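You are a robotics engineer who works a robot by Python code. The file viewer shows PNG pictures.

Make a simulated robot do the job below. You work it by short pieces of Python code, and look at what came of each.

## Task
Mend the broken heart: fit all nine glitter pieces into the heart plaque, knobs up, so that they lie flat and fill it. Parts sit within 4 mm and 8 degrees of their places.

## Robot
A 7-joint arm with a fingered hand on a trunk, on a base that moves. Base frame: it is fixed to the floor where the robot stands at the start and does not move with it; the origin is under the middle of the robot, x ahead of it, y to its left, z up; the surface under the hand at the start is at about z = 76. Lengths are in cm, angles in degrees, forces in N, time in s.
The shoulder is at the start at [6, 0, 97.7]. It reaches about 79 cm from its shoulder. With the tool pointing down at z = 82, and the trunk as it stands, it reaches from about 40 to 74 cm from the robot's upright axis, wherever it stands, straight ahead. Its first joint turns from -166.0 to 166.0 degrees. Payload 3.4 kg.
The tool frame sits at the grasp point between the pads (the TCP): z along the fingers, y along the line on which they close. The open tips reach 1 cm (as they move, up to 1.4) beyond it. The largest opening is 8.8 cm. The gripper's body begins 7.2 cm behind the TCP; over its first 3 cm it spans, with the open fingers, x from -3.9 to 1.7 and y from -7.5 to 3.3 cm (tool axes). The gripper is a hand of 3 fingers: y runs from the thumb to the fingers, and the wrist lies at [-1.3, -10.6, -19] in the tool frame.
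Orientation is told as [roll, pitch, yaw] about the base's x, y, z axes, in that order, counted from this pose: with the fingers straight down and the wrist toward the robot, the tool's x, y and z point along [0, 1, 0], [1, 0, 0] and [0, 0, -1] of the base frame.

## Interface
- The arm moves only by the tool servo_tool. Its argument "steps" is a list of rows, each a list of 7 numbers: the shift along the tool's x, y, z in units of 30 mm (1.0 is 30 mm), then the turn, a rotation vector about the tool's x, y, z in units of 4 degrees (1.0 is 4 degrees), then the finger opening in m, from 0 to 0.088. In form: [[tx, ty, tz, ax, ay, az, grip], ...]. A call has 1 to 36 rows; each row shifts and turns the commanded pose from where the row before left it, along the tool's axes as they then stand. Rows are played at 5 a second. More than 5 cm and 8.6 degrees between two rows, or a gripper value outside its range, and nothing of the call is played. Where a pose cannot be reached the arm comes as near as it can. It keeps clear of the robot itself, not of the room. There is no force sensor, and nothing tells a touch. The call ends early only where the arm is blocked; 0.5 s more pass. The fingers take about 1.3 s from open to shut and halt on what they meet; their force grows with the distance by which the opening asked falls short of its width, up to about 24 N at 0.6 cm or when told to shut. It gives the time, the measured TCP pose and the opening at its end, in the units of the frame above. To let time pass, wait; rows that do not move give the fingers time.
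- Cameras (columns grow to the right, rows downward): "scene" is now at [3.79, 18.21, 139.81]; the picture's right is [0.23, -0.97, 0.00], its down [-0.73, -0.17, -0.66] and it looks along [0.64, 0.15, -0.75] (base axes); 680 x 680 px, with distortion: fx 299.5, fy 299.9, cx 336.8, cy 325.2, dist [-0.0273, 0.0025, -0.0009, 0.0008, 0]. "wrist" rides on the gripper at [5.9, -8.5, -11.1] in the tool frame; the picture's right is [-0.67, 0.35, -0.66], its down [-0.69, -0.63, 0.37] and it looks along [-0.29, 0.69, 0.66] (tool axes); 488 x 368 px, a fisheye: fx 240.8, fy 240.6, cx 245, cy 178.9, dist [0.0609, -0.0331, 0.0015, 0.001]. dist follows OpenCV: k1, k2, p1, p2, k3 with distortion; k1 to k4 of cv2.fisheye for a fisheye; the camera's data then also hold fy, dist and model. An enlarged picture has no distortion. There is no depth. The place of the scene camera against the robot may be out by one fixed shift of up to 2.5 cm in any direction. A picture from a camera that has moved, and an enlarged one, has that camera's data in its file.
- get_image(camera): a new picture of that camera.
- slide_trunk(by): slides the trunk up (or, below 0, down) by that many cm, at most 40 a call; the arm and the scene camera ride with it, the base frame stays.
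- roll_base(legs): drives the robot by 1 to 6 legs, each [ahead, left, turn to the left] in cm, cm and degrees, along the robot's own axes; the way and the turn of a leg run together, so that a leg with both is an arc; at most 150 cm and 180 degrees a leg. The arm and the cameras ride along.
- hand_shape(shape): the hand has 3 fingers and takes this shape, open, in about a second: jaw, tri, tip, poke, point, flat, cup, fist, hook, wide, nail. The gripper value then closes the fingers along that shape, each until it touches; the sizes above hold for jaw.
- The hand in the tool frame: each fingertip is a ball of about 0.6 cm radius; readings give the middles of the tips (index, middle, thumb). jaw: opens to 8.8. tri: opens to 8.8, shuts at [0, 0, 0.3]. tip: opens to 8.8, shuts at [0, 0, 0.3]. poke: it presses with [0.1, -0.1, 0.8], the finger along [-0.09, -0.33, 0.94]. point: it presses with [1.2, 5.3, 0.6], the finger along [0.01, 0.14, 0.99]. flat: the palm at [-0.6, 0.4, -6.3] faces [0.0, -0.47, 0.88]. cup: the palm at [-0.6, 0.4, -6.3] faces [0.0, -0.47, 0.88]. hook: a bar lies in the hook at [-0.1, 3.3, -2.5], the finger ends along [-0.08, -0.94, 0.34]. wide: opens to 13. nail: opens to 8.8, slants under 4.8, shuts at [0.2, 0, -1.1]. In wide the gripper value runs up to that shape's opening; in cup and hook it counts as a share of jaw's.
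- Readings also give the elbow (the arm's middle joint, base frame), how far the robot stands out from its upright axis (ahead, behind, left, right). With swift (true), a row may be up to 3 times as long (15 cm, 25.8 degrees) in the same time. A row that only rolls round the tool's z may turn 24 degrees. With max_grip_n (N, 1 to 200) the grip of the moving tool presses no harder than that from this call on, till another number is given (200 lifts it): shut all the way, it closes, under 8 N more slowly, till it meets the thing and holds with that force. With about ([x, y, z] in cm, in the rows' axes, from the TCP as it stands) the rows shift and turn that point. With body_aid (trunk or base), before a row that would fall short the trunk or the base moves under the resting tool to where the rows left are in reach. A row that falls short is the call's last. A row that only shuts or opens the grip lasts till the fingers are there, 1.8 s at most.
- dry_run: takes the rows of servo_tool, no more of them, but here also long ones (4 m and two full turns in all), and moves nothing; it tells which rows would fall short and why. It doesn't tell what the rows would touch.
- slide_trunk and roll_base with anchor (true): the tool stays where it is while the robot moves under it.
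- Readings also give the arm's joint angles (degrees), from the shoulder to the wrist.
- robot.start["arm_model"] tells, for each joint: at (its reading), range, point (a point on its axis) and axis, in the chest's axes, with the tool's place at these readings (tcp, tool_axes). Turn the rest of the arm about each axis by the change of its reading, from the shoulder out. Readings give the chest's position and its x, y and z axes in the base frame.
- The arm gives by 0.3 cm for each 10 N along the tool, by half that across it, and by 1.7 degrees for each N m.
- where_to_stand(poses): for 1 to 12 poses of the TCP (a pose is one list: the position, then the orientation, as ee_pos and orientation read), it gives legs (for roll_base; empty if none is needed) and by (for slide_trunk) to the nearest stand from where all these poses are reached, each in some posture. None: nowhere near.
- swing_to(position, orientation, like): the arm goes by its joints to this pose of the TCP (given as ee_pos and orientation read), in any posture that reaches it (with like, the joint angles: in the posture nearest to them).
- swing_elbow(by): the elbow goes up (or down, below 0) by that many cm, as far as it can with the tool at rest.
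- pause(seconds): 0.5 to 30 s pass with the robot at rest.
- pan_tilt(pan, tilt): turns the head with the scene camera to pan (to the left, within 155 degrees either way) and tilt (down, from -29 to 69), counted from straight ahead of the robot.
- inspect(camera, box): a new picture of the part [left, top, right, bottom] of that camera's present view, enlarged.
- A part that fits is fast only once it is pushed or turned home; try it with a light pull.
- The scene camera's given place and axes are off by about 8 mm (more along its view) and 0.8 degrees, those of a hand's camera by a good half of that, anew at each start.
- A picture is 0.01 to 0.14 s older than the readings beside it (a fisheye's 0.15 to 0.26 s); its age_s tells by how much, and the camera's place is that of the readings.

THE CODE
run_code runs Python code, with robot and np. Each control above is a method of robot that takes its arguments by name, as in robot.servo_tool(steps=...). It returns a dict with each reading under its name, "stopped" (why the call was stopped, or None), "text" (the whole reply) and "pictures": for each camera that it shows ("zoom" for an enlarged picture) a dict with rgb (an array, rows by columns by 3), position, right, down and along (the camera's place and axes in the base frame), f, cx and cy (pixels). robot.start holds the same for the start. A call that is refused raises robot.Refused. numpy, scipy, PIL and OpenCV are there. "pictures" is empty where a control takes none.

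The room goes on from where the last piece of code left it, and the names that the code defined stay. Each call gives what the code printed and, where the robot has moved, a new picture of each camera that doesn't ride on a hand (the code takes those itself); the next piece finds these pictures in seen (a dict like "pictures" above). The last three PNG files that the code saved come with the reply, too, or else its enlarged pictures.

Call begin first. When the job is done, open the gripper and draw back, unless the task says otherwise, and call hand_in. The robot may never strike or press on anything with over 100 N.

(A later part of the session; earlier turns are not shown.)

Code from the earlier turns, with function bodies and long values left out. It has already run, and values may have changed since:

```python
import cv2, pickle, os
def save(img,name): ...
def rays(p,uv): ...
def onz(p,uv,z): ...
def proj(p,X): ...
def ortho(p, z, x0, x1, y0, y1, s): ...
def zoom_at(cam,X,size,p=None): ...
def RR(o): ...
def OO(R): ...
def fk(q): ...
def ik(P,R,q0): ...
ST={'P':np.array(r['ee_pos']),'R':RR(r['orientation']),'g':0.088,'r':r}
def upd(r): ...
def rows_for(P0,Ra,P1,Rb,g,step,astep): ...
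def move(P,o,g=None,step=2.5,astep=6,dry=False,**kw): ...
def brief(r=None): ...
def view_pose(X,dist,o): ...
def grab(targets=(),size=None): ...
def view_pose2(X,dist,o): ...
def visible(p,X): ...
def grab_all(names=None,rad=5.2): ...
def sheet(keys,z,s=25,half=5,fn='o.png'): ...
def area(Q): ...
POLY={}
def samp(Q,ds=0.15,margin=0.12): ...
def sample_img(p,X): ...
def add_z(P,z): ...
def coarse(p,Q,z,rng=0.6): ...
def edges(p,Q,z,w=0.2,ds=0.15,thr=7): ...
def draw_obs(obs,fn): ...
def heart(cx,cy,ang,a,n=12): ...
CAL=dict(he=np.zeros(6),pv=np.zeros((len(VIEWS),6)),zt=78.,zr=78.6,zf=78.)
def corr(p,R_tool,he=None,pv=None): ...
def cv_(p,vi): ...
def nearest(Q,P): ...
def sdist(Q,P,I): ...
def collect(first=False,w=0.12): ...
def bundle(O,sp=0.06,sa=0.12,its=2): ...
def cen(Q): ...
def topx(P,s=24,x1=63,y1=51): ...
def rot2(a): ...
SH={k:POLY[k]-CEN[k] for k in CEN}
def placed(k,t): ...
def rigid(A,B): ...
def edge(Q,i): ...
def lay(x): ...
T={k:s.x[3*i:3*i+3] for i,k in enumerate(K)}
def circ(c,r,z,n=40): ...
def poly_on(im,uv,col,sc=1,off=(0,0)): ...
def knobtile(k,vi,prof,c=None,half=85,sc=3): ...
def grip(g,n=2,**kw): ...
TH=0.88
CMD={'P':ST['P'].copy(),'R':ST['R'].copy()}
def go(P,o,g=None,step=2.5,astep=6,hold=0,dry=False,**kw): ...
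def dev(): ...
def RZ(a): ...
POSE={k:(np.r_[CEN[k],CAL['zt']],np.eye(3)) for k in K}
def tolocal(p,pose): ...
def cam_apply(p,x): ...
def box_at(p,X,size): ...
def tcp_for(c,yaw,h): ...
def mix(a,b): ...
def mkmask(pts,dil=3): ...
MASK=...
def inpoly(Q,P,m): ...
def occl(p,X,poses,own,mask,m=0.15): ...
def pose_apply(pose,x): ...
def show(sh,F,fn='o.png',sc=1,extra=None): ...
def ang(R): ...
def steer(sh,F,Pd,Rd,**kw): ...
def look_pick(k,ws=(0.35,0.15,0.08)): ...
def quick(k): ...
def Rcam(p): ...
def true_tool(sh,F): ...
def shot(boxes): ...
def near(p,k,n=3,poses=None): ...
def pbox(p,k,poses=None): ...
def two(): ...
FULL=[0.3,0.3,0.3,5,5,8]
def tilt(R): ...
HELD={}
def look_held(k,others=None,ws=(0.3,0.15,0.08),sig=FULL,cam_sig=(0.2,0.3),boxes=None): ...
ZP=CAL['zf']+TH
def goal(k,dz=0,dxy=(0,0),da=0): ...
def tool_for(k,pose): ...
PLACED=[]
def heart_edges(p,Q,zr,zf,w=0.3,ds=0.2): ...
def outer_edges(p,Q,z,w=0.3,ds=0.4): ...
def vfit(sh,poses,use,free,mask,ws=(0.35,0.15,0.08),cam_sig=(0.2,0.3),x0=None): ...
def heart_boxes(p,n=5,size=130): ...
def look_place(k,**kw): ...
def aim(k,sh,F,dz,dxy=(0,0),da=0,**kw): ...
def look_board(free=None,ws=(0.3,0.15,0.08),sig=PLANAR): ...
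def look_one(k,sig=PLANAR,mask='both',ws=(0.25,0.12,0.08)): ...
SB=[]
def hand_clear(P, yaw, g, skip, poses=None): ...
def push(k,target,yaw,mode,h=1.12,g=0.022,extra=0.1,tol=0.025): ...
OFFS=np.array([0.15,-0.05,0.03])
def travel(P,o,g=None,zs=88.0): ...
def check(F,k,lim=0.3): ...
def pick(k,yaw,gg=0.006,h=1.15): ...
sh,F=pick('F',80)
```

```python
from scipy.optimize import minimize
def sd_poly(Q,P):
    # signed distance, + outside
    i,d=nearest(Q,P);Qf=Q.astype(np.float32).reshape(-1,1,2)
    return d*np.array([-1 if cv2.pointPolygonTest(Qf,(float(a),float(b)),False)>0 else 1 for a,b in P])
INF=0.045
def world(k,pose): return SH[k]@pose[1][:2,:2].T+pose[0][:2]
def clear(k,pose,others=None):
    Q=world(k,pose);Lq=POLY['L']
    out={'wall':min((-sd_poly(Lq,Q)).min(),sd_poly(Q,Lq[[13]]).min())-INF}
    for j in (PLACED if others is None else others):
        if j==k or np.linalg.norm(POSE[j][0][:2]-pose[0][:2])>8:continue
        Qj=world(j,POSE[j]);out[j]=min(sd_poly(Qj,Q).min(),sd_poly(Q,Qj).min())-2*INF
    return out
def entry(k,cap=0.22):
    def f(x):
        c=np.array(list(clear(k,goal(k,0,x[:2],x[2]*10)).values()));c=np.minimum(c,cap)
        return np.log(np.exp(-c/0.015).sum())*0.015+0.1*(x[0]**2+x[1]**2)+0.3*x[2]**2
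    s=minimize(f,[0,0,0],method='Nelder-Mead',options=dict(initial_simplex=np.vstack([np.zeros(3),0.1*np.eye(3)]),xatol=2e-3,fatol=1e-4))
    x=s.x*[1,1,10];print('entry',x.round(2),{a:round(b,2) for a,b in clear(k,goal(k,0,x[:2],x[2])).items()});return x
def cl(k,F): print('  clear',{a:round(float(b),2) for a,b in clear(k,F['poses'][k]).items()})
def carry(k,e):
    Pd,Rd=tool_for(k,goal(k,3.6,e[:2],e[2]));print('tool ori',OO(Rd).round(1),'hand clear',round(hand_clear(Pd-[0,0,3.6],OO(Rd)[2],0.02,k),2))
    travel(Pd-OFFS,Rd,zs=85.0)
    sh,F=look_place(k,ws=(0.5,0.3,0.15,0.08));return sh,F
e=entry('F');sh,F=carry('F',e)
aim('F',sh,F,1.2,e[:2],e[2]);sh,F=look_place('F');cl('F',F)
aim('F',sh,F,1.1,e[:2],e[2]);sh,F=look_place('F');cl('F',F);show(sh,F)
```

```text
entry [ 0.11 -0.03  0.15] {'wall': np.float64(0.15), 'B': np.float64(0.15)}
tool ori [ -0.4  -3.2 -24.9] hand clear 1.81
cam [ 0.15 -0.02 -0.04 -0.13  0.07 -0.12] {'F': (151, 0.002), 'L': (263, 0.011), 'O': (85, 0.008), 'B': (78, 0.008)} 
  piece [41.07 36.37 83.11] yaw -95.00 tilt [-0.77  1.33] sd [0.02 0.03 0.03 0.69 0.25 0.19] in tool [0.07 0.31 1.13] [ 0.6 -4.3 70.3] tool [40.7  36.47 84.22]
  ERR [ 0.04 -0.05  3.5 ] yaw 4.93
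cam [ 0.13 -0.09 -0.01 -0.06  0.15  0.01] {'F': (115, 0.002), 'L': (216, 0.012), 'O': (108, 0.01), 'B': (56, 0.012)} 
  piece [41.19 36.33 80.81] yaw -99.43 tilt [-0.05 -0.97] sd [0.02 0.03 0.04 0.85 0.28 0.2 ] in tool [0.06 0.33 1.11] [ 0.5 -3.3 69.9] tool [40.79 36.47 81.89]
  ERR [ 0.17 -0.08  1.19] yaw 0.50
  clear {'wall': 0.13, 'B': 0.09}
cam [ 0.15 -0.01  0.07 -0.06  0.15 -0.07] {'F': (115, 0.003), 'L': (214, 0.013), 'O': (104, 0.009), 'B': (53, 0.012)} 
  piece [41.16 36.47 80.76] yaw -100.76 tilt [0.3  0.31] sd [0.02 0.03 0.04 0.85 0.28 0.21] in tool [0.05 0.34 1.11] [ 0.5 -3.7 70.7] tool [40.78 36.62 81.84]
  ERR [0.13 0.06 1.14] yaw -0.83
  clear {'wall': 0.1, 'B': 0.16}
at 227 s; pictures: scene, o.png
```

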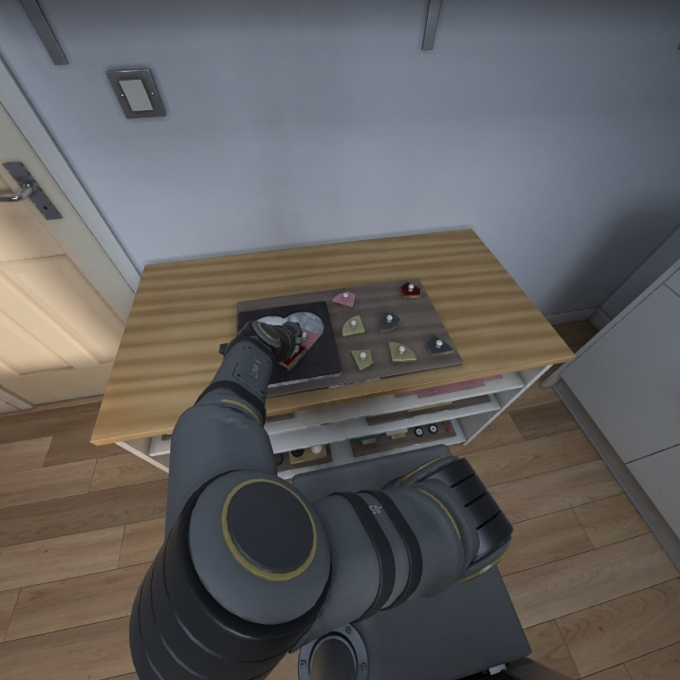

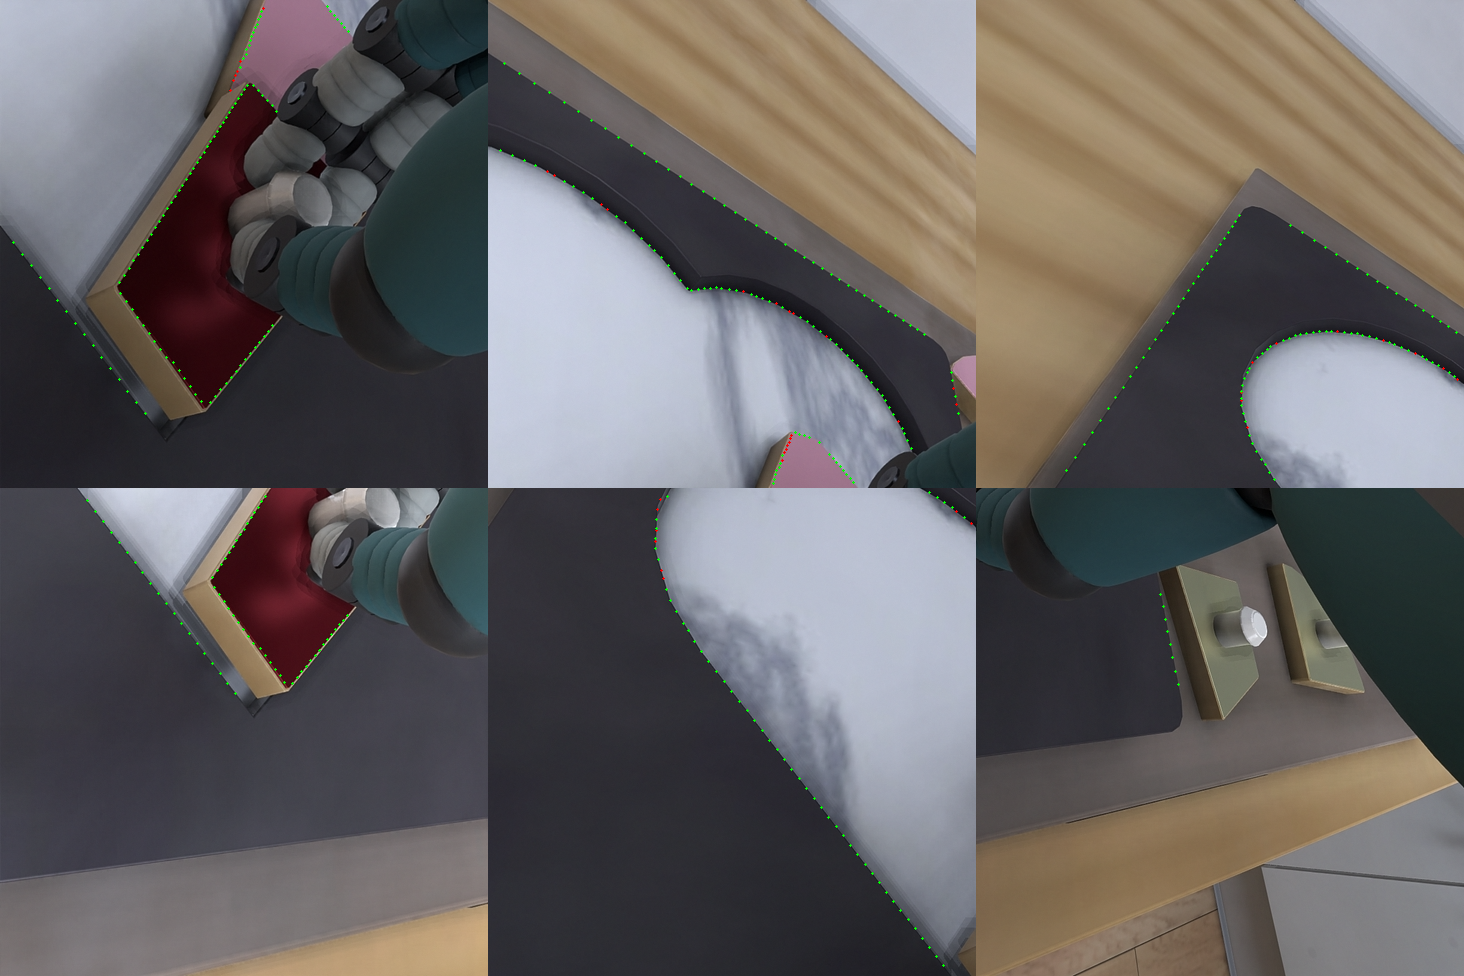

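```python
def lowest(k,pose): return (add_z(SH[k],-TH)@pose[1].T+pose[0])[:,2].min()-CAL['zf']
def insert(k,sh,F,e,levels=(0.72,0.4,0.12),need=0.035,tries=4):
    for dz in levels:
        for t in range(tries):
            c=min(clear(k,F['poses'][k]).values());cur=F['poses'][k][0][2]-ZP
            if c>need or cur<0.5: break
            aim(k,sh,F,cur,e[:2],e[2],step=0.3);sh,F=look_place(k);cl(k,F)
        else: print('NOT ALIGNED');return sh,F,False
        aim(k,sh,F,dz,e[:2],e[2],step=0.2);sh,F=look_place(k);cl(k,F)
        c,R=F['poses'][k]
        if np.linalg.norm(tilt(R))>4 or c[2]-ZP>dz+0.17: print('SNAG?');return sh,F,False
    return sh,F,True
sh,F,ok=insert('F',sh,F,e)
if ok:
    aim('F',sh,F,0.06,(-0.03,0),0,step=0.15);sh,F=look_place('F');cl('F',F)
save(cv2.resize(sh['z'][0]['rgb'],None,fx=2,fy=2),'o.png')
```

```text
cam [ 0.19 -0.13  0.17  0.02  0.11 -0.04] {'F': (119, 0.003), 'L': (196, 0.014), 'O': (101, 0.012), 'B': (44, 0.013)} 
  piece [41.1  36.32 80.33] yaw -99.80 tilt [-0.11  0.29] sd [0.02 0.03 0.04 0.87 0.28 0.21] in tool [0.06 0.33 1.1 ] [ 0.3 -3.8 70.8] tool [40.73 36.46 81.41]
  ERR [ 0.08 -0.09  0.71] yaw 0.13
  clear {'wall': 0.08, 'B': 0.15}
cam [ 0.1   0.02  0.11 -0.02  0.19 -0.06] {'F': (120, 0.004), 'L': (200, 0.012), 'O': (101, 0.01), 'B': (45, 0.015)} 
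  piece [41.12 36.4  79.97] yaw -96.72 tilt [0.08 0.2 ] sd [0.02 0.04 0.04 0.89 0.27 0.23] in tool [0.03 0.32 1.12] [ 0.7 -4.2 67.6] tool [40.75 36.56 81.07]
  ERR [ 0.1  -0.02  0.36] yaw 3.21
  clear {'wall': -0.02, 'B': 0.1}
cam [ 0.07 -0.19  0.2  -0.06  0.13 -0.02] {'F': (114, 0.004), 'L': (202, 0.012), 'O': (100, 0.009), 'B': (48, 0.016)} 
  piece [41.12 36.35 79.77] yaw -96.91 tilt [2.19 0.76] sd [0.02 0.04 0.04 0.74 0.25 0.23] in tool [0.03 0.34 1.13] [-0.9 -5.9 65.2] tool [40.75 36.53 80.87]
  ERR [ 0.09 -0.07  0.16] yaw 3.02
  clear {'wall': -0.05, 'B': 0.08}
cam [ 0.26  0.04 -0.04 -0.11  0.19 -0.14] {'F': (114, 0.002), 'L': (194, 0.01), 'O': (72, 0.009), 'B': (51, 0.011)} 
  piece [41.1  36.4  79.62] yaw -100.78 tilt [-4.31 -0.33] sd [0.02 0.04 0.04 0.89 0.29 0.23] in tool [-0.    0.37  1.12] [ 2.2 -3.1 65.6] tool [40.72 36.69 80.7 ]
  ERR [ 0.08 -0.02  0.01] yaw -0.85
  clear {'wall': 0.11, 'B': 0.17}
at 232 s; pictures: scene, o.png
```

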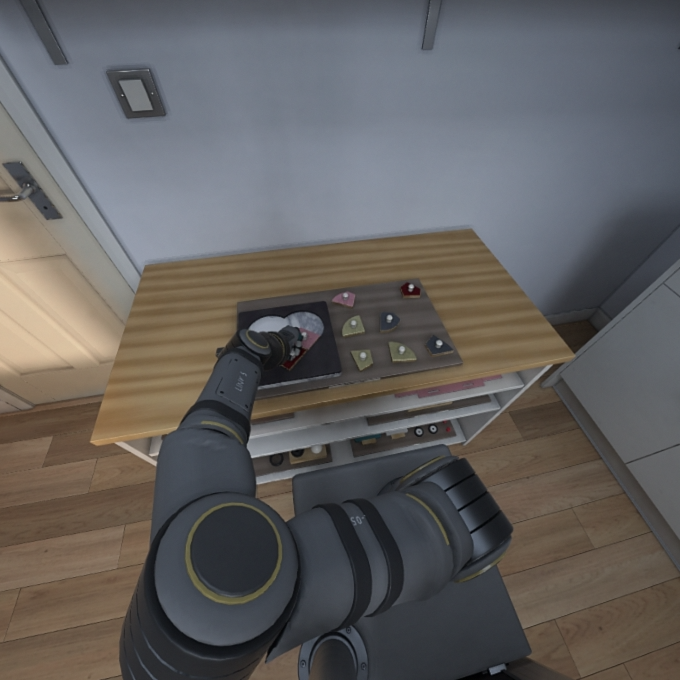

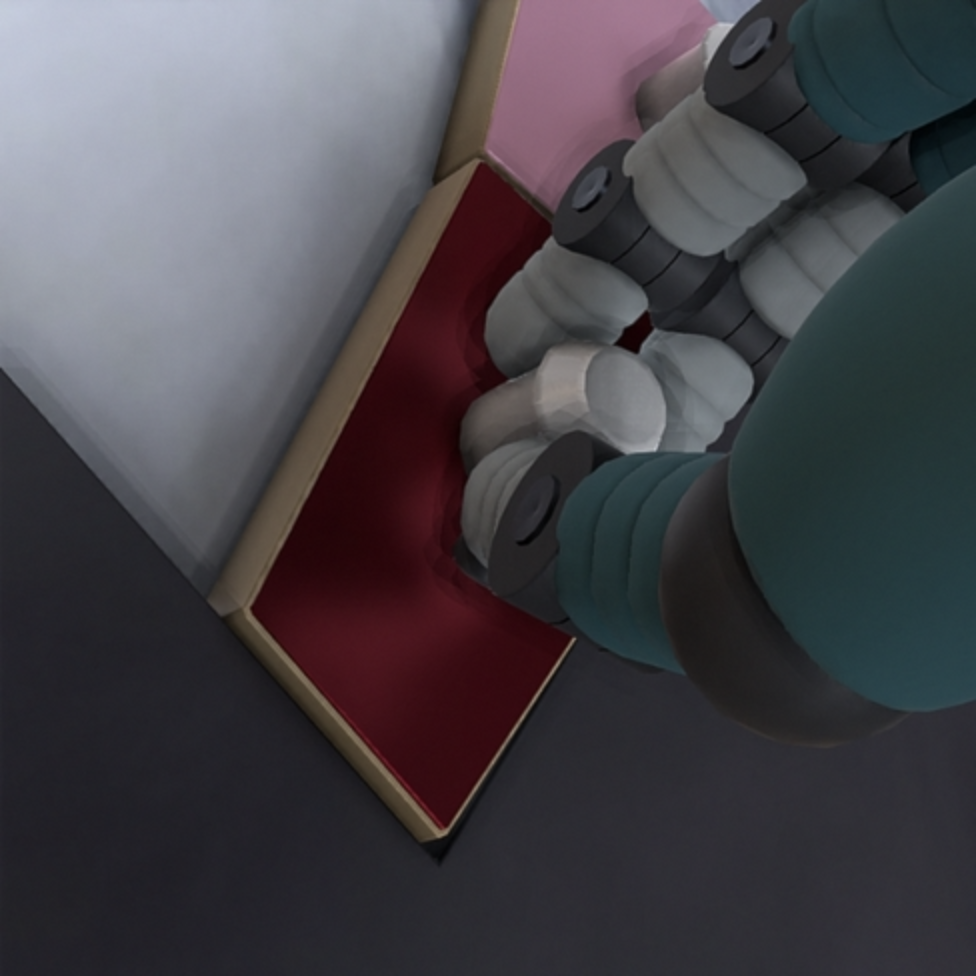

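```python
def release(k,F):
    r=robot.servo_tool(steps=[[0,0,0,0,0,0,g] for g in (0.010,0.014,0.019)]);ST['g']=0.019;upd(r)
    c,R=F['poses'][k];POSE[k]=(np.r_[c[:2],ZP],RZ(ang(R)));HELD.pop(k,None)
    if k not in PLACED:PLACED.append(k)
    go(CMD['P']+[0,0,2.0],CMD['R'],step=0.5);go(CMD['P']+[0,0,4.0],CMD['R'],g=0.023,step=1.2)
    sh,F=look_board(ws=(0.35,0.2,0.12,0.08))
    F2=vfit(sh,F['poses'],['L','O']+PLACED,{k:FULL},MASK['open']);c,R=F2['poses'][k];print('  full',k,(c-goal(k)[0]).round(2),'tilt',tilt(R).round(1))
    for j in PLACED:
        if F['st'].get(j,(0,0))[0]>70:POSE[j]=F['poses'][j]
    print('  clear',{a:round(float(b),2) for a,b in clear(k,POSE[k]).items()})
    show(sh,F);return sh,F
go(CMD['P']+[-0.1,0.0,0],CMD['R'],step=0.05);sh,F=look_place('F');cl('F',F)
sh,F=release('F',F)
```

```text
cam [ 0.2  -0.08  0.14 -0.11  0.15 -0.2 ] {'F': (114, 0.002), 'L': (196, 0.01), 'O': (74, 0.008), 'B': (48, 0.013)} 
  piece [41.04 36.34 79.61] yaw -100.13 tilt [-3.24 -1.78] sd [0.02 0.04 0.04 0.87 0.28 0.24] in tool [0.02 0.44 1.13] [ 0.6 -2.6 65.1] tool [40.59 36.66 80.69]
  ERR [ 0.02 -0.07 -0.  ] yaw -0.20
  clear {'wall': 0.06, 'B': 0.21}
cam [ 0.09 -0.21  0.15  0.15  0.28  0.17] {'L': (252, 0.013), 'O': (91, 0.008), 'B': (226, 0.01), 'F': (267, 0.003)}
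  B err [ 0.11 -0.18 -0.  ] yaw 1.19 tilt [0. 0.] sd [0.01 0.01 0.   0.   0.   0.14]
  F err [-0.06 -0.01  0.  ] yaw -0.19 tilt [-0. -0.] sd [0.01 0.02 0.   0.   0.   0.11]
  full F [-0.08  0.01  0.04] tilt [ 0.  -0.1]
  clear {'wall': 0.02, 'B': 0.32}
at 239 s; pictures: scene, o.png
```

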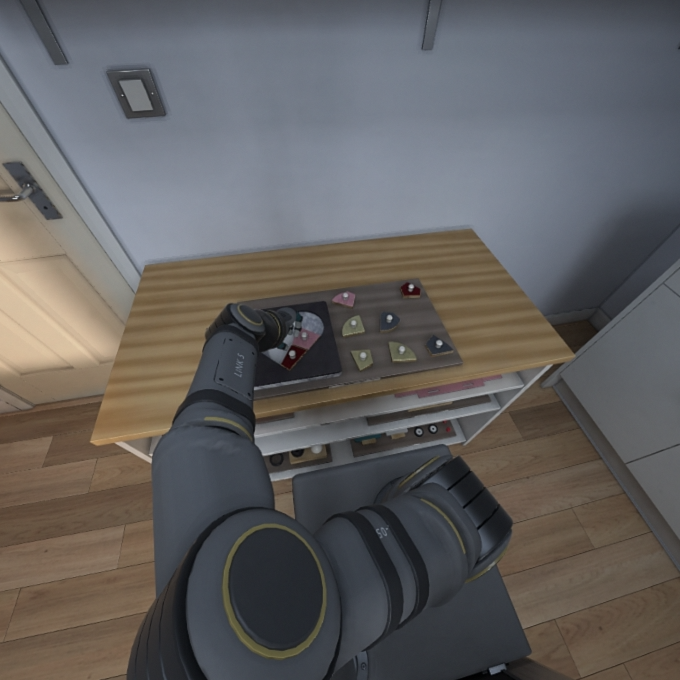

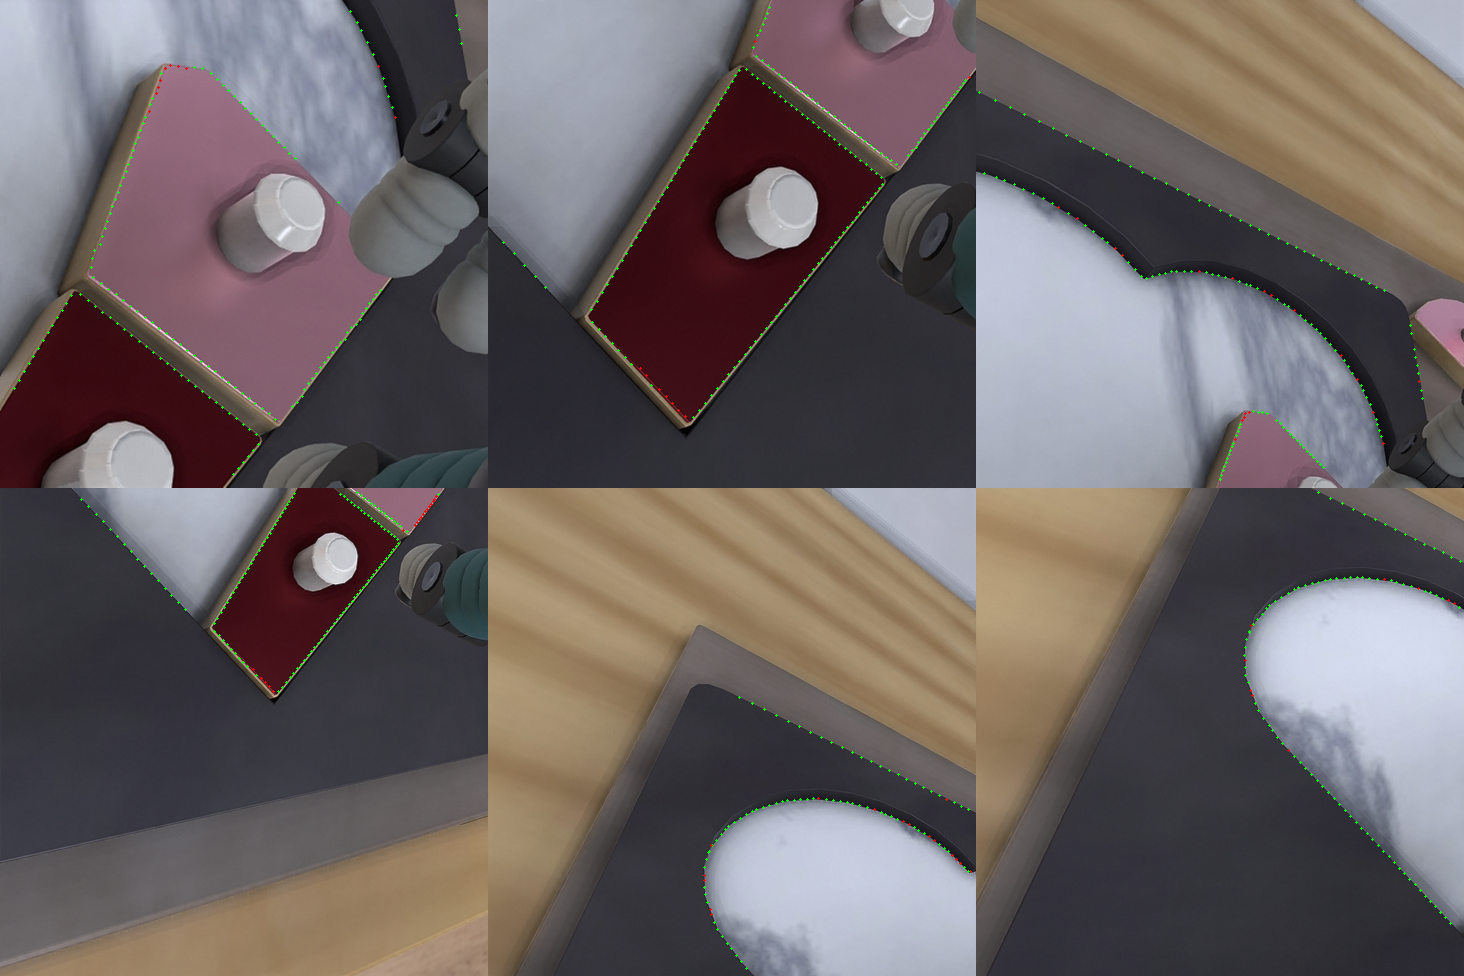

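```python
def push(k,target,yaw,mode,h=1.12,g=0.022,extra=0.1,tol=0.03):
    c=POSE[k][0];tg=goal(k,0,target)[0];d=tg-c;d[2]=0;L=np.linalg.norm(d);u=d/L;R=RR([0,0,yaw]);ut=R.T@u;ty=0.6+g*50
    kn=(np.array([0,-ty,0])+ut*1.26) if mode=='thumb' else np.array([0,ty-0.98,0])
    print('dir in tool',ut.round(2),'len %.2f'%L,'knob at contact',kn.round(2))
    P0=c-R@kn-u*0.25;hc=min(hand_clear(P0,yaw,g,k),hand_clear(P0+u*(L+.3),yaw,g,k));print('clear',round(hc,2));assert hc>0.15
    travel(P0+[0,0,4.5],R,g=g,zs=84)
    sh,F=look_one(k);steer(sh,F,P0+[0,0,3.0],R,step=1)
    sh,F=look_one(k);steer(sh,F,P0+[0,0,h],R,step=0.5)
    sh,F=look_one(k);c0=F['poses'][k][0].copy();POSE[k]=F['poses'][k]
    if np.dot(c0-c,u)>0.08: c0=c.copy()
    Pt,Rt=true_tool(sh,F);s=np.dot(Pt-P0,u);moved=np.dot(POSE[k][0]-c0,u)
    if moved<L-tol: steer(sh,F,P0+u*max(s,0.08)+[0,0,h],R,step=0.1)
    for i in range(14):
        sh,F=look_one(k);POSE[k]=F['poses'][k];moved=np.dot(POSE[k][0]-c0,u);s=np.dot(true_tool(sh,F)[0]-P0,u)
        if moved>L-tol or s>L+0.25+extra:break
        go(CMD['P']+u*0.06,CMD['R'])
    print('moved %.2f of %.2f, travel %.2f'%(moved,L,s))
    go(CMD['P']-u*0.35,CMD['R'],step=0.2);go(CMD['P']+[0,0,2],CMD['R'],step=0.6);go(CMD['P']+[0,0,4],CMD['R'],step=1.2)
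    return board()
def board(**kw):
    sh,F=look_board(**kw)
    for j in PLACED:
        if F['st'].get(j,(0,0))[0]>70:POSE[j]=F['poses'][j]
    show(sh,F);return sh,F
sh,F=push('B',(-0.03,-0.05),95,'thumb')
```

```text
dir in tool [0.68 0.73 0.  ] len 0.19 knob at contact [ 0.86 -0.78  0.  ]
clear 2.97
B (218, 0.035) err [ 0.1  -0.15 -0.  ] yaw 0.67 tilt [-0.  0.] in tool [ 1.26 -0.41  4.59]
B (165, 0.036) err [ 0.1  -0.15 -0.  ] yaw 0.82 tilt [-0.  0.] in tool [ 1.06 -0.61  2.91]
B (113, 0.02) err [ 0.09 -0.15 -0.  ] yaw 0.82 tilt [0. 0.] in tool [ 1.04 -0.56  1.21]
B (168, 0.012) err [ 0.08 -0.13 -0.  ] yaw 0.61 tilt [-0.  0.] in tool [ 1.02 -0.5   1.07]
B (110, 0.011) err [ 0.09 -0.14 -0.  ] yaw 0.82 tilt [-0.  0.] in tool [ 1.01 -0.57  1.03]
B (171, 0.015) err [ 0.07 -0.12 -0.  ] yaw 0.75 tilt [-0.  0.] in tool [ 0.96 -0.67  1.04]
B (171, 0.013) err [ 0.07 -0.12  0.  ] yaw 0.72 tilt [-0.  0.] in tool [ 0.96 -0.66  1.04]
B (169, 0.006) err [ 0.02 -0.07  0.  ] yaw 0.74 tilt [0. 0.] in tool [ 0.91 -0.69  1.  ]
B (168, 0.005) err [ 0.02 -0.07  0.  ] yaw 0.75 tilt [0. 0.] in tool [ 0.89 -0.65  1.06]
B (167, 0.008) err [-0.07  0.01  0.  ] yaw 0.74 tilt [0. 0.] in tool [ 0.87 -0.64  1.01]
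moved 0.22 of 0.19, travel 0.41
cam [ 0.02 -0.15  0.08  0.21 -0.08  0.04] {'L': (173, 0.013), 'O': (96, 0.008), 'B': (421, 0.019), 'F': (315, 0.005)}
  B err [-0.1  -0.01  0.  ] yaw 1.32 tilt [-0.  0.] sd [0.01 0.01 0.   0.   0.   0.12]
  F err [-0.03  0.01 -0.  ] yaw -0.24 tilt [-0. -0.] sd [0.01 0.01 0.   0.   0.   0.1 ]
at 260 s; pictures: scene, o.png
```

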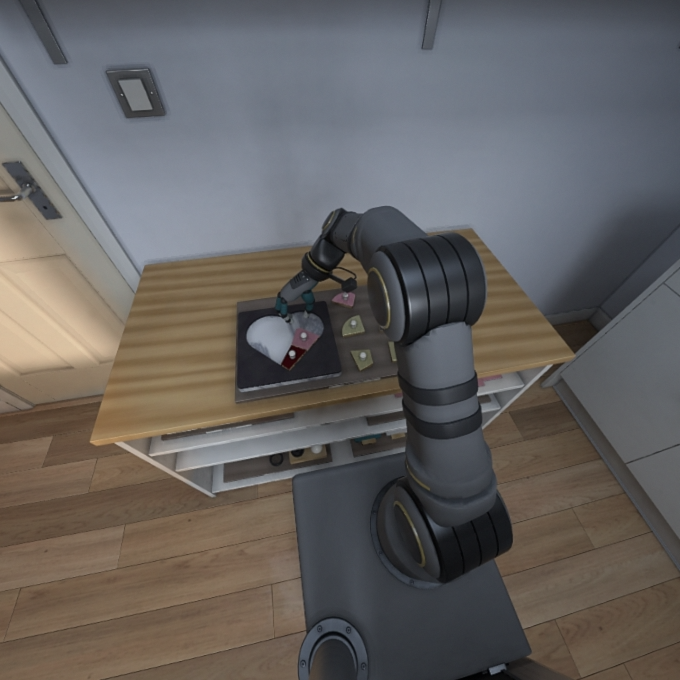

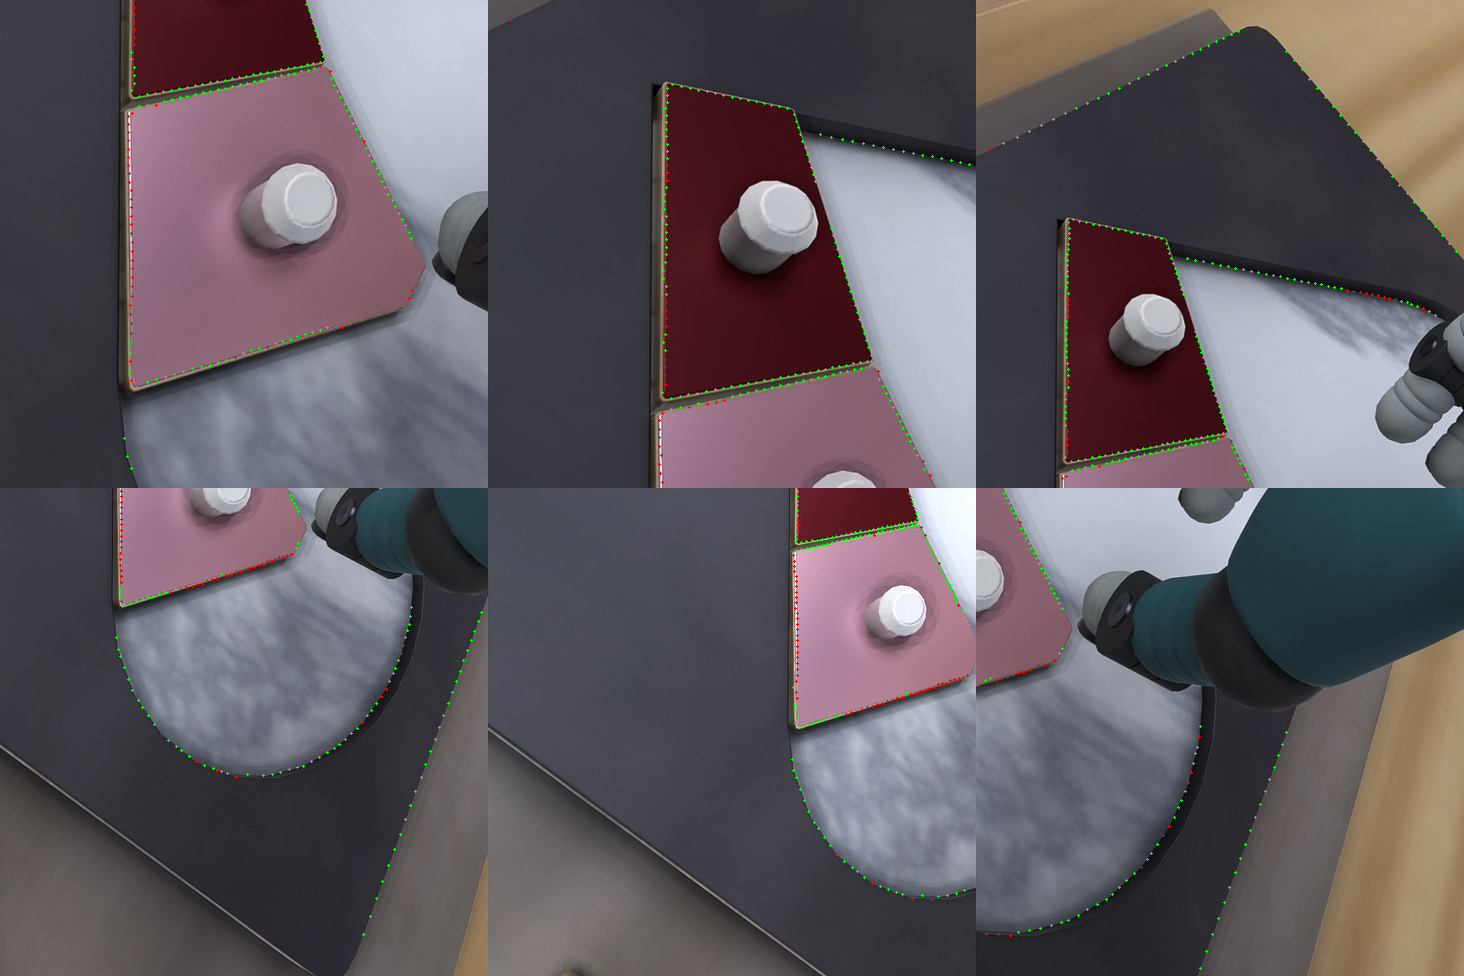

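```python
def fetch(k,yaw,**kw):
    sh,F=pick(k,yaw,**kw)
    e=entry(k);sh,F=carry(k,e)
    aim(k,sh,F,1.3,e[:2],e[2]);sh,F=look_place(k);cl(k,F)
    aim(k,sh,F,1.15,e[:2],e[2]);sh,F=look_place(k);cl(k,F);show(sh,F)
    return sh,F,e
sh,F,e=fetch('D',110)
```

```text
clear 5.17
cam [ 0.07  0.04 -0.01  0.02  0.06  0.03] pc [0.   0.03 0.1 ] {'D': (116, 0.009), 'E': (118, 0.005), 'A': (111, 0.009), 'G': (104, 0.011)} knob in tool [0.12 0.34 5.54] ori [-9.0000e-02  3.0000e-02  1.0988e+02] true-cmd [ 0.28 -0.06  0.07]
cam [ 0.11 -0.01  0.08  0.06  0.03 -0.04] pc [ 0.   -0.01 -0.05] {'D': (121, 0.006), 'E': (118, 0.004), 'A': (109, 0.01), 'G': (102, 0.014)} knob in tool [-0.01  0.36  3.  ] ori [-1.0000e-01  1.2000e-01  1.1035e+02] true-cmd [ 0.31 -0.18  0.07]
cam [ 0.07 -0.02  0.05 -0.01 -0.07  0.09] pc [-0.   -0.   -0.04] {'D': (111, 0.003), 'E': (118, 0.004), 'A': (108, 0.01), 'G': (100, 0.015)} knob in tool [-0.04  0.18  1.25] ori [  0.32  -0.14 109.88] true-cmd [ 0.26 -0.13  0.02]
1.21 [[0.71, 0.97, 0.24], [-0.73, 1.0, 0.15], [0.11, -0.78, 0.05]]
cam [ 0.09 -0.07  0.14 -0.03 -0.12  0.03] {'D': (113, 0.006), 'E': (118, 0.005), 'A': (108, 0.01), 'G': (100, 0.014)} 
  piece [48.11 20.72 78.41] yaw -0.05 tilt [-4.08  0.99] sd [0.01 0.02 0.03 0.34 0.36 0.15] in tool [0.   0.32 1.  ] [ -2.4  -3.3 110. ] tool [48.22 20.42 79.41]
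cam [ 0.1  -0.11  0.08 -0.15 -0.06 -0.03] {'D': (110, 0.005), 'G': (101, 0.011), 'E': (118, 0.004), 'A': (107, 0.009)} 
  piece [48.13 20.74 79.57] yaw -0.10 tilt [-4.12  0.92] sd [0.01 0.02 0.03 0.32 0.35 0.16] in tool [0.   0.33 1.02] [ -2.3  -3.3 110. ] tool [48.24 20.43 80.59]
1.21 [[0.71, 0.97, 0.24], [-0.73, 1.0, 0.15], [0.11, -0.78, 0.05]]
entry [0.06 0.12 1.19] {'wall': np.float64(0.16), 'B': np.float64(0.16)}
tool ori [ -2.3  -3.3 -18.5] hand clear 0.78
cam [-0.04 -0.11  0.12  0.12  0.01  0.08] {'D': (250, 0.003), 'L': (146, 0.014), 'O': (104, 0.002), 'B': (181, 0.011), 'F': (39, 0.056)} 
  piece [49.51 30.38 83.12] yaw -128.68 tilt [-2.16  1.25] sd [0.01 0.01 0.02 0.29 0.19 0.13] in tool [-0.05  0.36  1.09] [  0.2  -4.  109.9] tool [49.13 30.6  84.19]
  ERR [-0.07  0.03  3.51] yaw 0.95
cam [-0.03 -0.07  0.04  0.01 -0.07  0.09] {'D': (163, 0.003), 'L': (98, 0.012), 'O': (97, 0.002), 'B': (133, 0.009), 'F': (27, 0.058)} 
  piece [49.6  30.49 81.02] yaw -128.24 tilt [0.02 0.54] sd [0.02 0.01 0.02 0.35 0.19 0.15] in tool [-0.03  0.32  1.01] [  0.2  -4.4 109.9] tool [49.25 30.63 82.01]
  ERR [0.02 0.13 1.41] yaw 1.39
  clear {'wall': 0.14, 'B': 0.11}
cam [ 0.01  0.02  0.01 -0.03 -0.1  -0.01] {'D': (162, 0.004), 'L': (96, 0.012), 'O': (94, 0.002), 'B': (132, 0.008), 'F': (28, 0.056)} 
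  piece [49.65 30.52 80.76] yaw -128.25 tilt [-0.14  0.09] sd [0.02 0.01 0.02 0.35 0.2  0.15] in tool [-0.03  0.31  1.01] [  0.2  -4.4 109.9] tool [49.29 30.67 81.74]
  ERR [0.07 0.16 1.14] yaw 1.38
  clear {'wall': 0.18, 'B': 0.14}
at 285 s; pictures: scene, o1.png, o2.png, o.png
```

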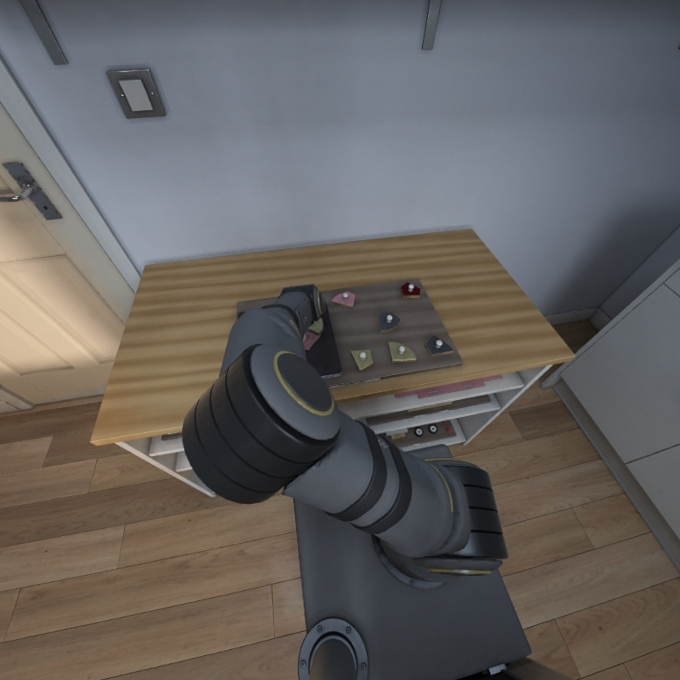

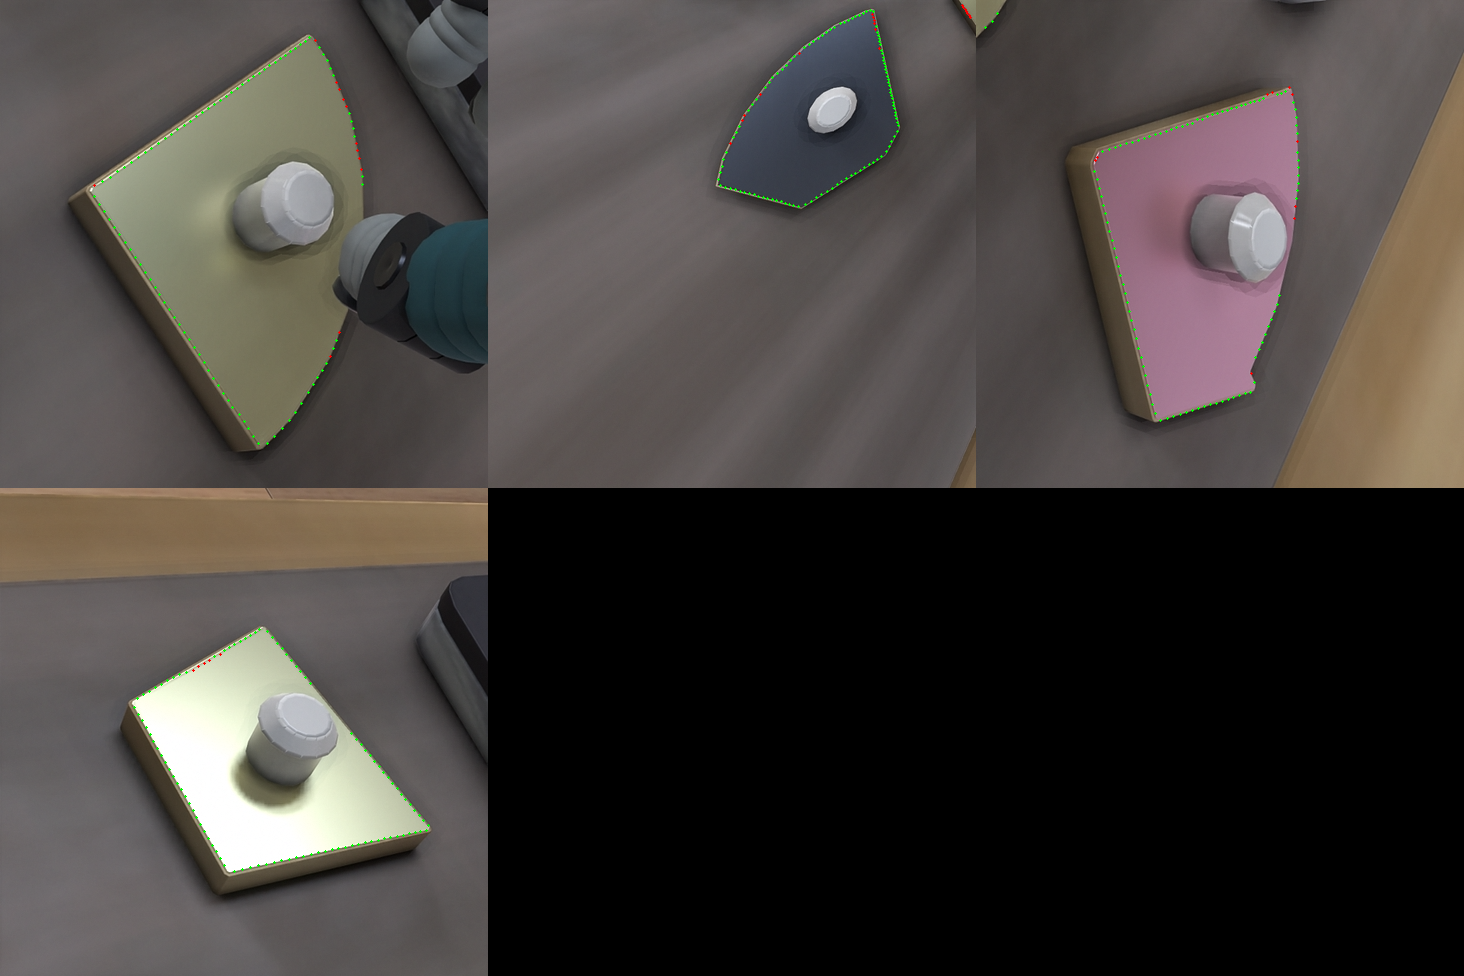

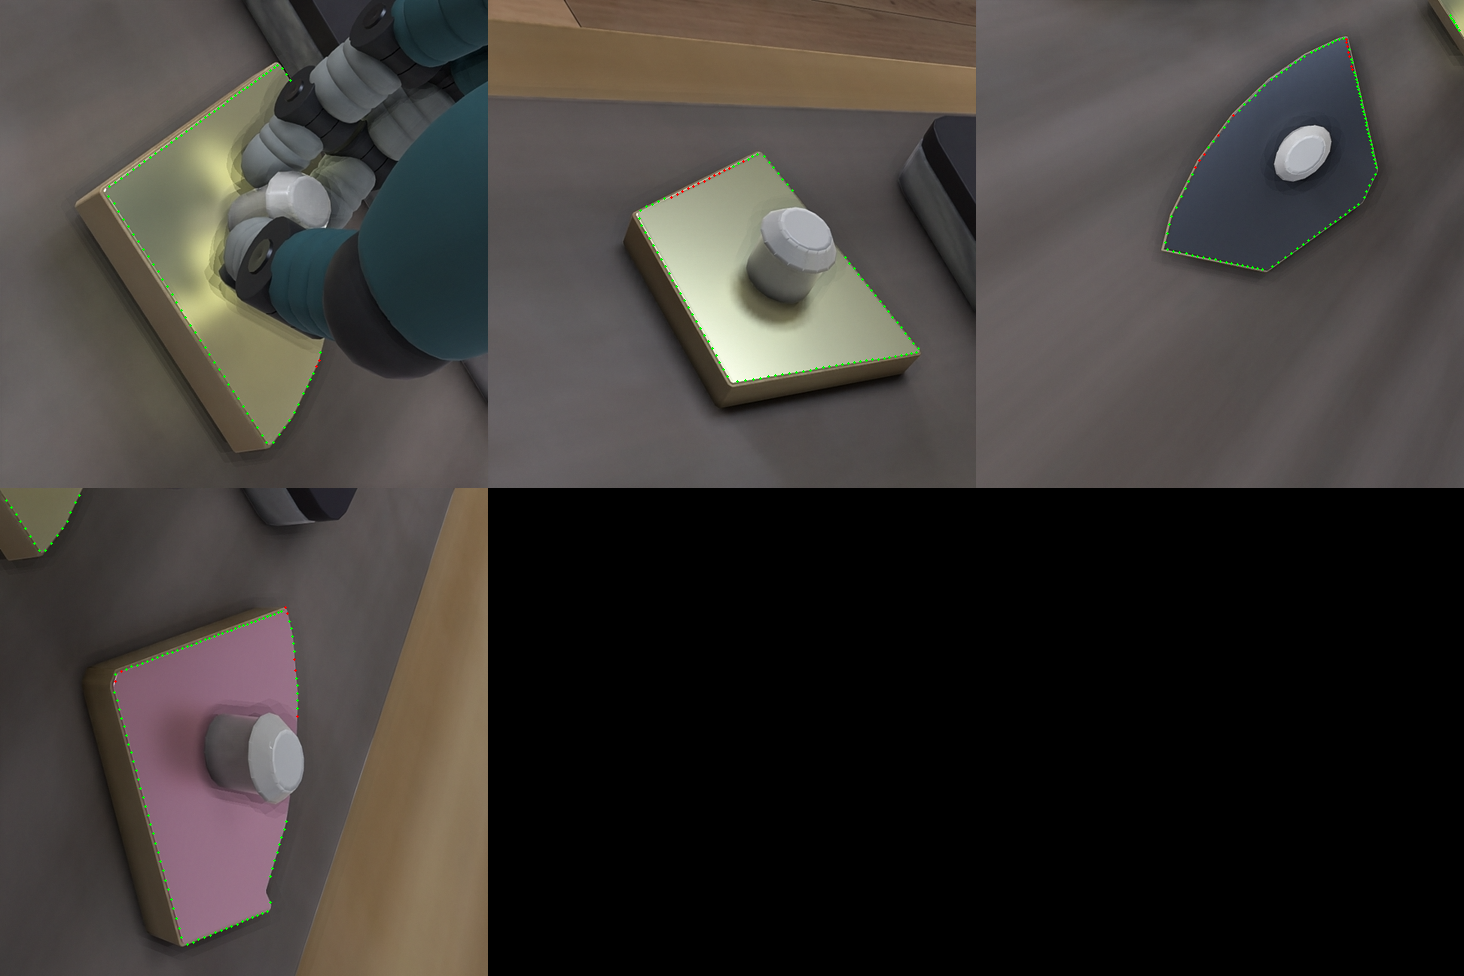

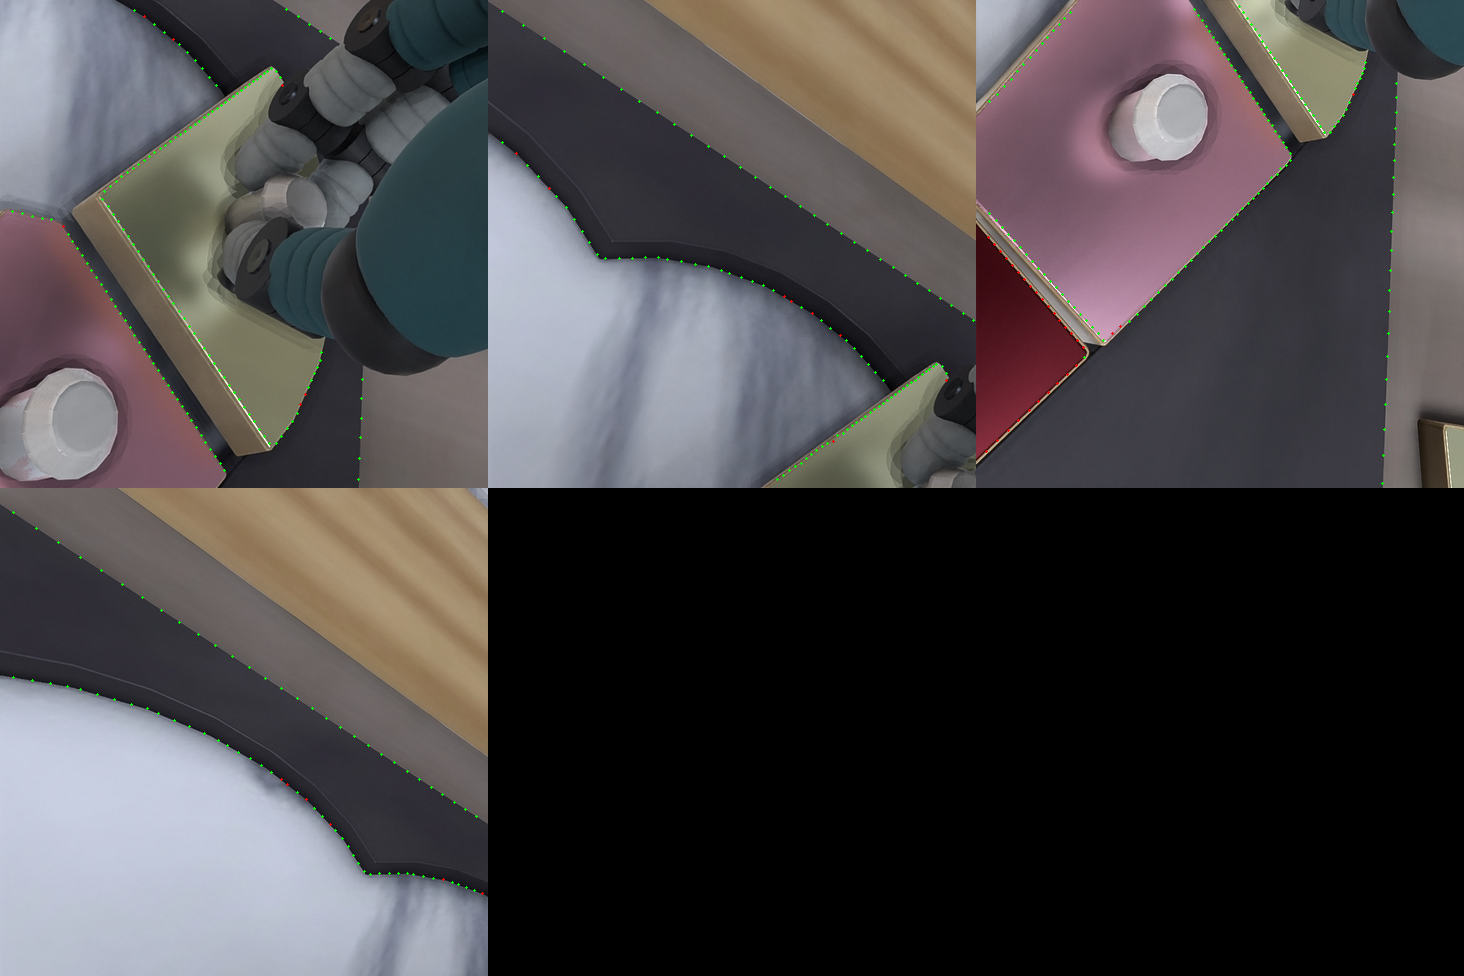

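```python
def seat(k,sh,F,dxy,da=0,dz=0.04,n=2,tol=0.05):
    for i in range(n):
        c,R=F['poses'][k];d=goal(k,dz,dxy)[0]-c;a=(T[k][2]+da-ang(R)+180)%360-180
        if i>0 and np.linalg.norm(d[:2])<tol and abs(a)<0.8:break
        if i>0:d[2]=0;d*=0.8
        d[2]=max(d[2],-0.2)
        Pt,Rt=true_tool(sh,F);dR=RZ(a);Pn=c+d+dR@(Pt-c)
        go(CMD['P']+Pn-Pt,dR@CMD['R'],step=0.08,astep=1);sh,F=look_place(k);cl(k,F)
    return sh,F
sh,F,ok=insert('D',sh,F,e)
if ok:
    sh,F=seat('D',sh,F,(-0.02,-0.04),0)
    sh,F=release('D',F)
```

```text
cam [ 0.05 -0.08  0.11  0.09 -0.03  0.08] {'D': (158, 0.003), 'L': (90, 0.011), 'O': (87, 0.002), 'B': (127, 0.009), 'F': (23, 0.055)} 
  piece [49.57 30.49 80.31] yaw -128.75 tilt [ 0.31 -0.02] sd [0.02 0.01 0.02 0.35 0.19 0.16] in tool [-0.02  0.31  1.  ] [  0.2  -4.4 109.9] tool [49.21 30.63 81.29]
  ERR [-0.01  0.14  0.7 ] yaw 0.88
  clear {'wall': 0.14, 'B': 0.08}
cam [-0.11 -0.09  0.07  0.03 -0.1   0.04] {'D': (197, 0.004), 'L': (106, 0.012), 'O': (107, 0.003), 'B': (125, 0.009), 'F': (23, 0.054)} 
  piece [49.66 30.39 80.12] yaw -128.25 tilt [-0.29  0.09] sd [0.02 0.01 0.02 0.33 0.16 0.14] in tool [-0.03  0.32  1.01] [  0.3  -4.4 110. ] tool [49.3  30.54 81.1 ]
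  ERR [0.08 0.04 0.5 ] yaw 1.38
  clear {'wall': 0.08, 'B': 0.22}
cam [-0.05 -0.15  0.04 -0.   -0.08  0.02] {'D': (191, 0.003), 'L': (103, 0.012), 'O': (102, 0.003), 'B': (124, 0.009), 'F': (20, 0.055)} 
  piece [49.58 30.48 79.69] yaw -128.53 tilt [0.62 0.7 ] sd [0.02 0.01 0.02 0.34 0.18 0.16] in tool [-0.05  0.28  1.01] [ 1.000e-01 -5.300e+00  1.103e+02] tool [49.25 30.62 80.68]
  ERR [0.   0.12 0.07] yaw 1.10
  clear {'wall': 0.13, 'B': 0.11}
cam [-0.04 -0.13  0.08  0.06 -0.06  0.15] {'D': (156, 0.002), 'L': (88, 0.01), 'O': (84, 0.003), 'B': (124, 0.01), 'F': (20, 0.055)} 
  piece [49.57 30.46 79.7 ] yaw -129.72 tilt [0.43 0.82] sd [0.02 0.02 0.02 0.35 0.2  0.18] in tool [-0.04  0.24  0.99] [  0.3  -5.3 110.1] tool [49.28 30.6  80.67]
  ERR [-0.01  0.11  0.08] yaw -0.09
  clear {'wall': 0.15, 'B': 0.04}
cam [ 0.04 -0.21  0.19  0.14 -0.05  0.16] {'D': (155, 0.003), 'L': (88, 0.013), 'O': (85, 0.003), 'B': (121, 0.01), 'F': (18, 0.054)} 
  piece [49.51 30.36 79.69] yaw -130.63 tilt [0.58 0.79] sd [0.02 0.02 0.02 0.37 0.22 0.19] in tool [-0.04  0.25  1.  ] [ 1.00e-01 -5.30e+00  1.11e+02] tool [49.22 30.5  80.67]
  ERR [-0.07  0.01  0.07] yaw -1.00
  clear {'wall': 0.07, 'B': 0.01}
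cam [-0.02 -0.06  0.03  0.06 -0.08  0.13] {'L': (149, 0.013), 'O': (160, 0.005), 'B': (433, 0.007), 'F': (213, 0.003), 'D': (404, 0.005)}
  B err [-0.11 -0.02  0.  ] yaw 0.99 tilt [0. 0.] sd [0.01 0.01 0.   0.   0.   0.09]
  F err [-0.09  0.02 -0.  ] yaw -0.33 tilt [-0. -0.] sd [0.01 0.01 0.   0.   0.   0.1 ]
  D err [ 0.04 -0.03  0.  ] yaw -0.67 tilt [-0.  0.] sd [0.01 0.01 0.   0.   0.   0.08]
  full D [-0.09  0.08  0.29] tilt [1.2 1.4]
  clear {'wall': -0.01, 'B': 0.16}
at 295 s; pictures: scene, o.png
```

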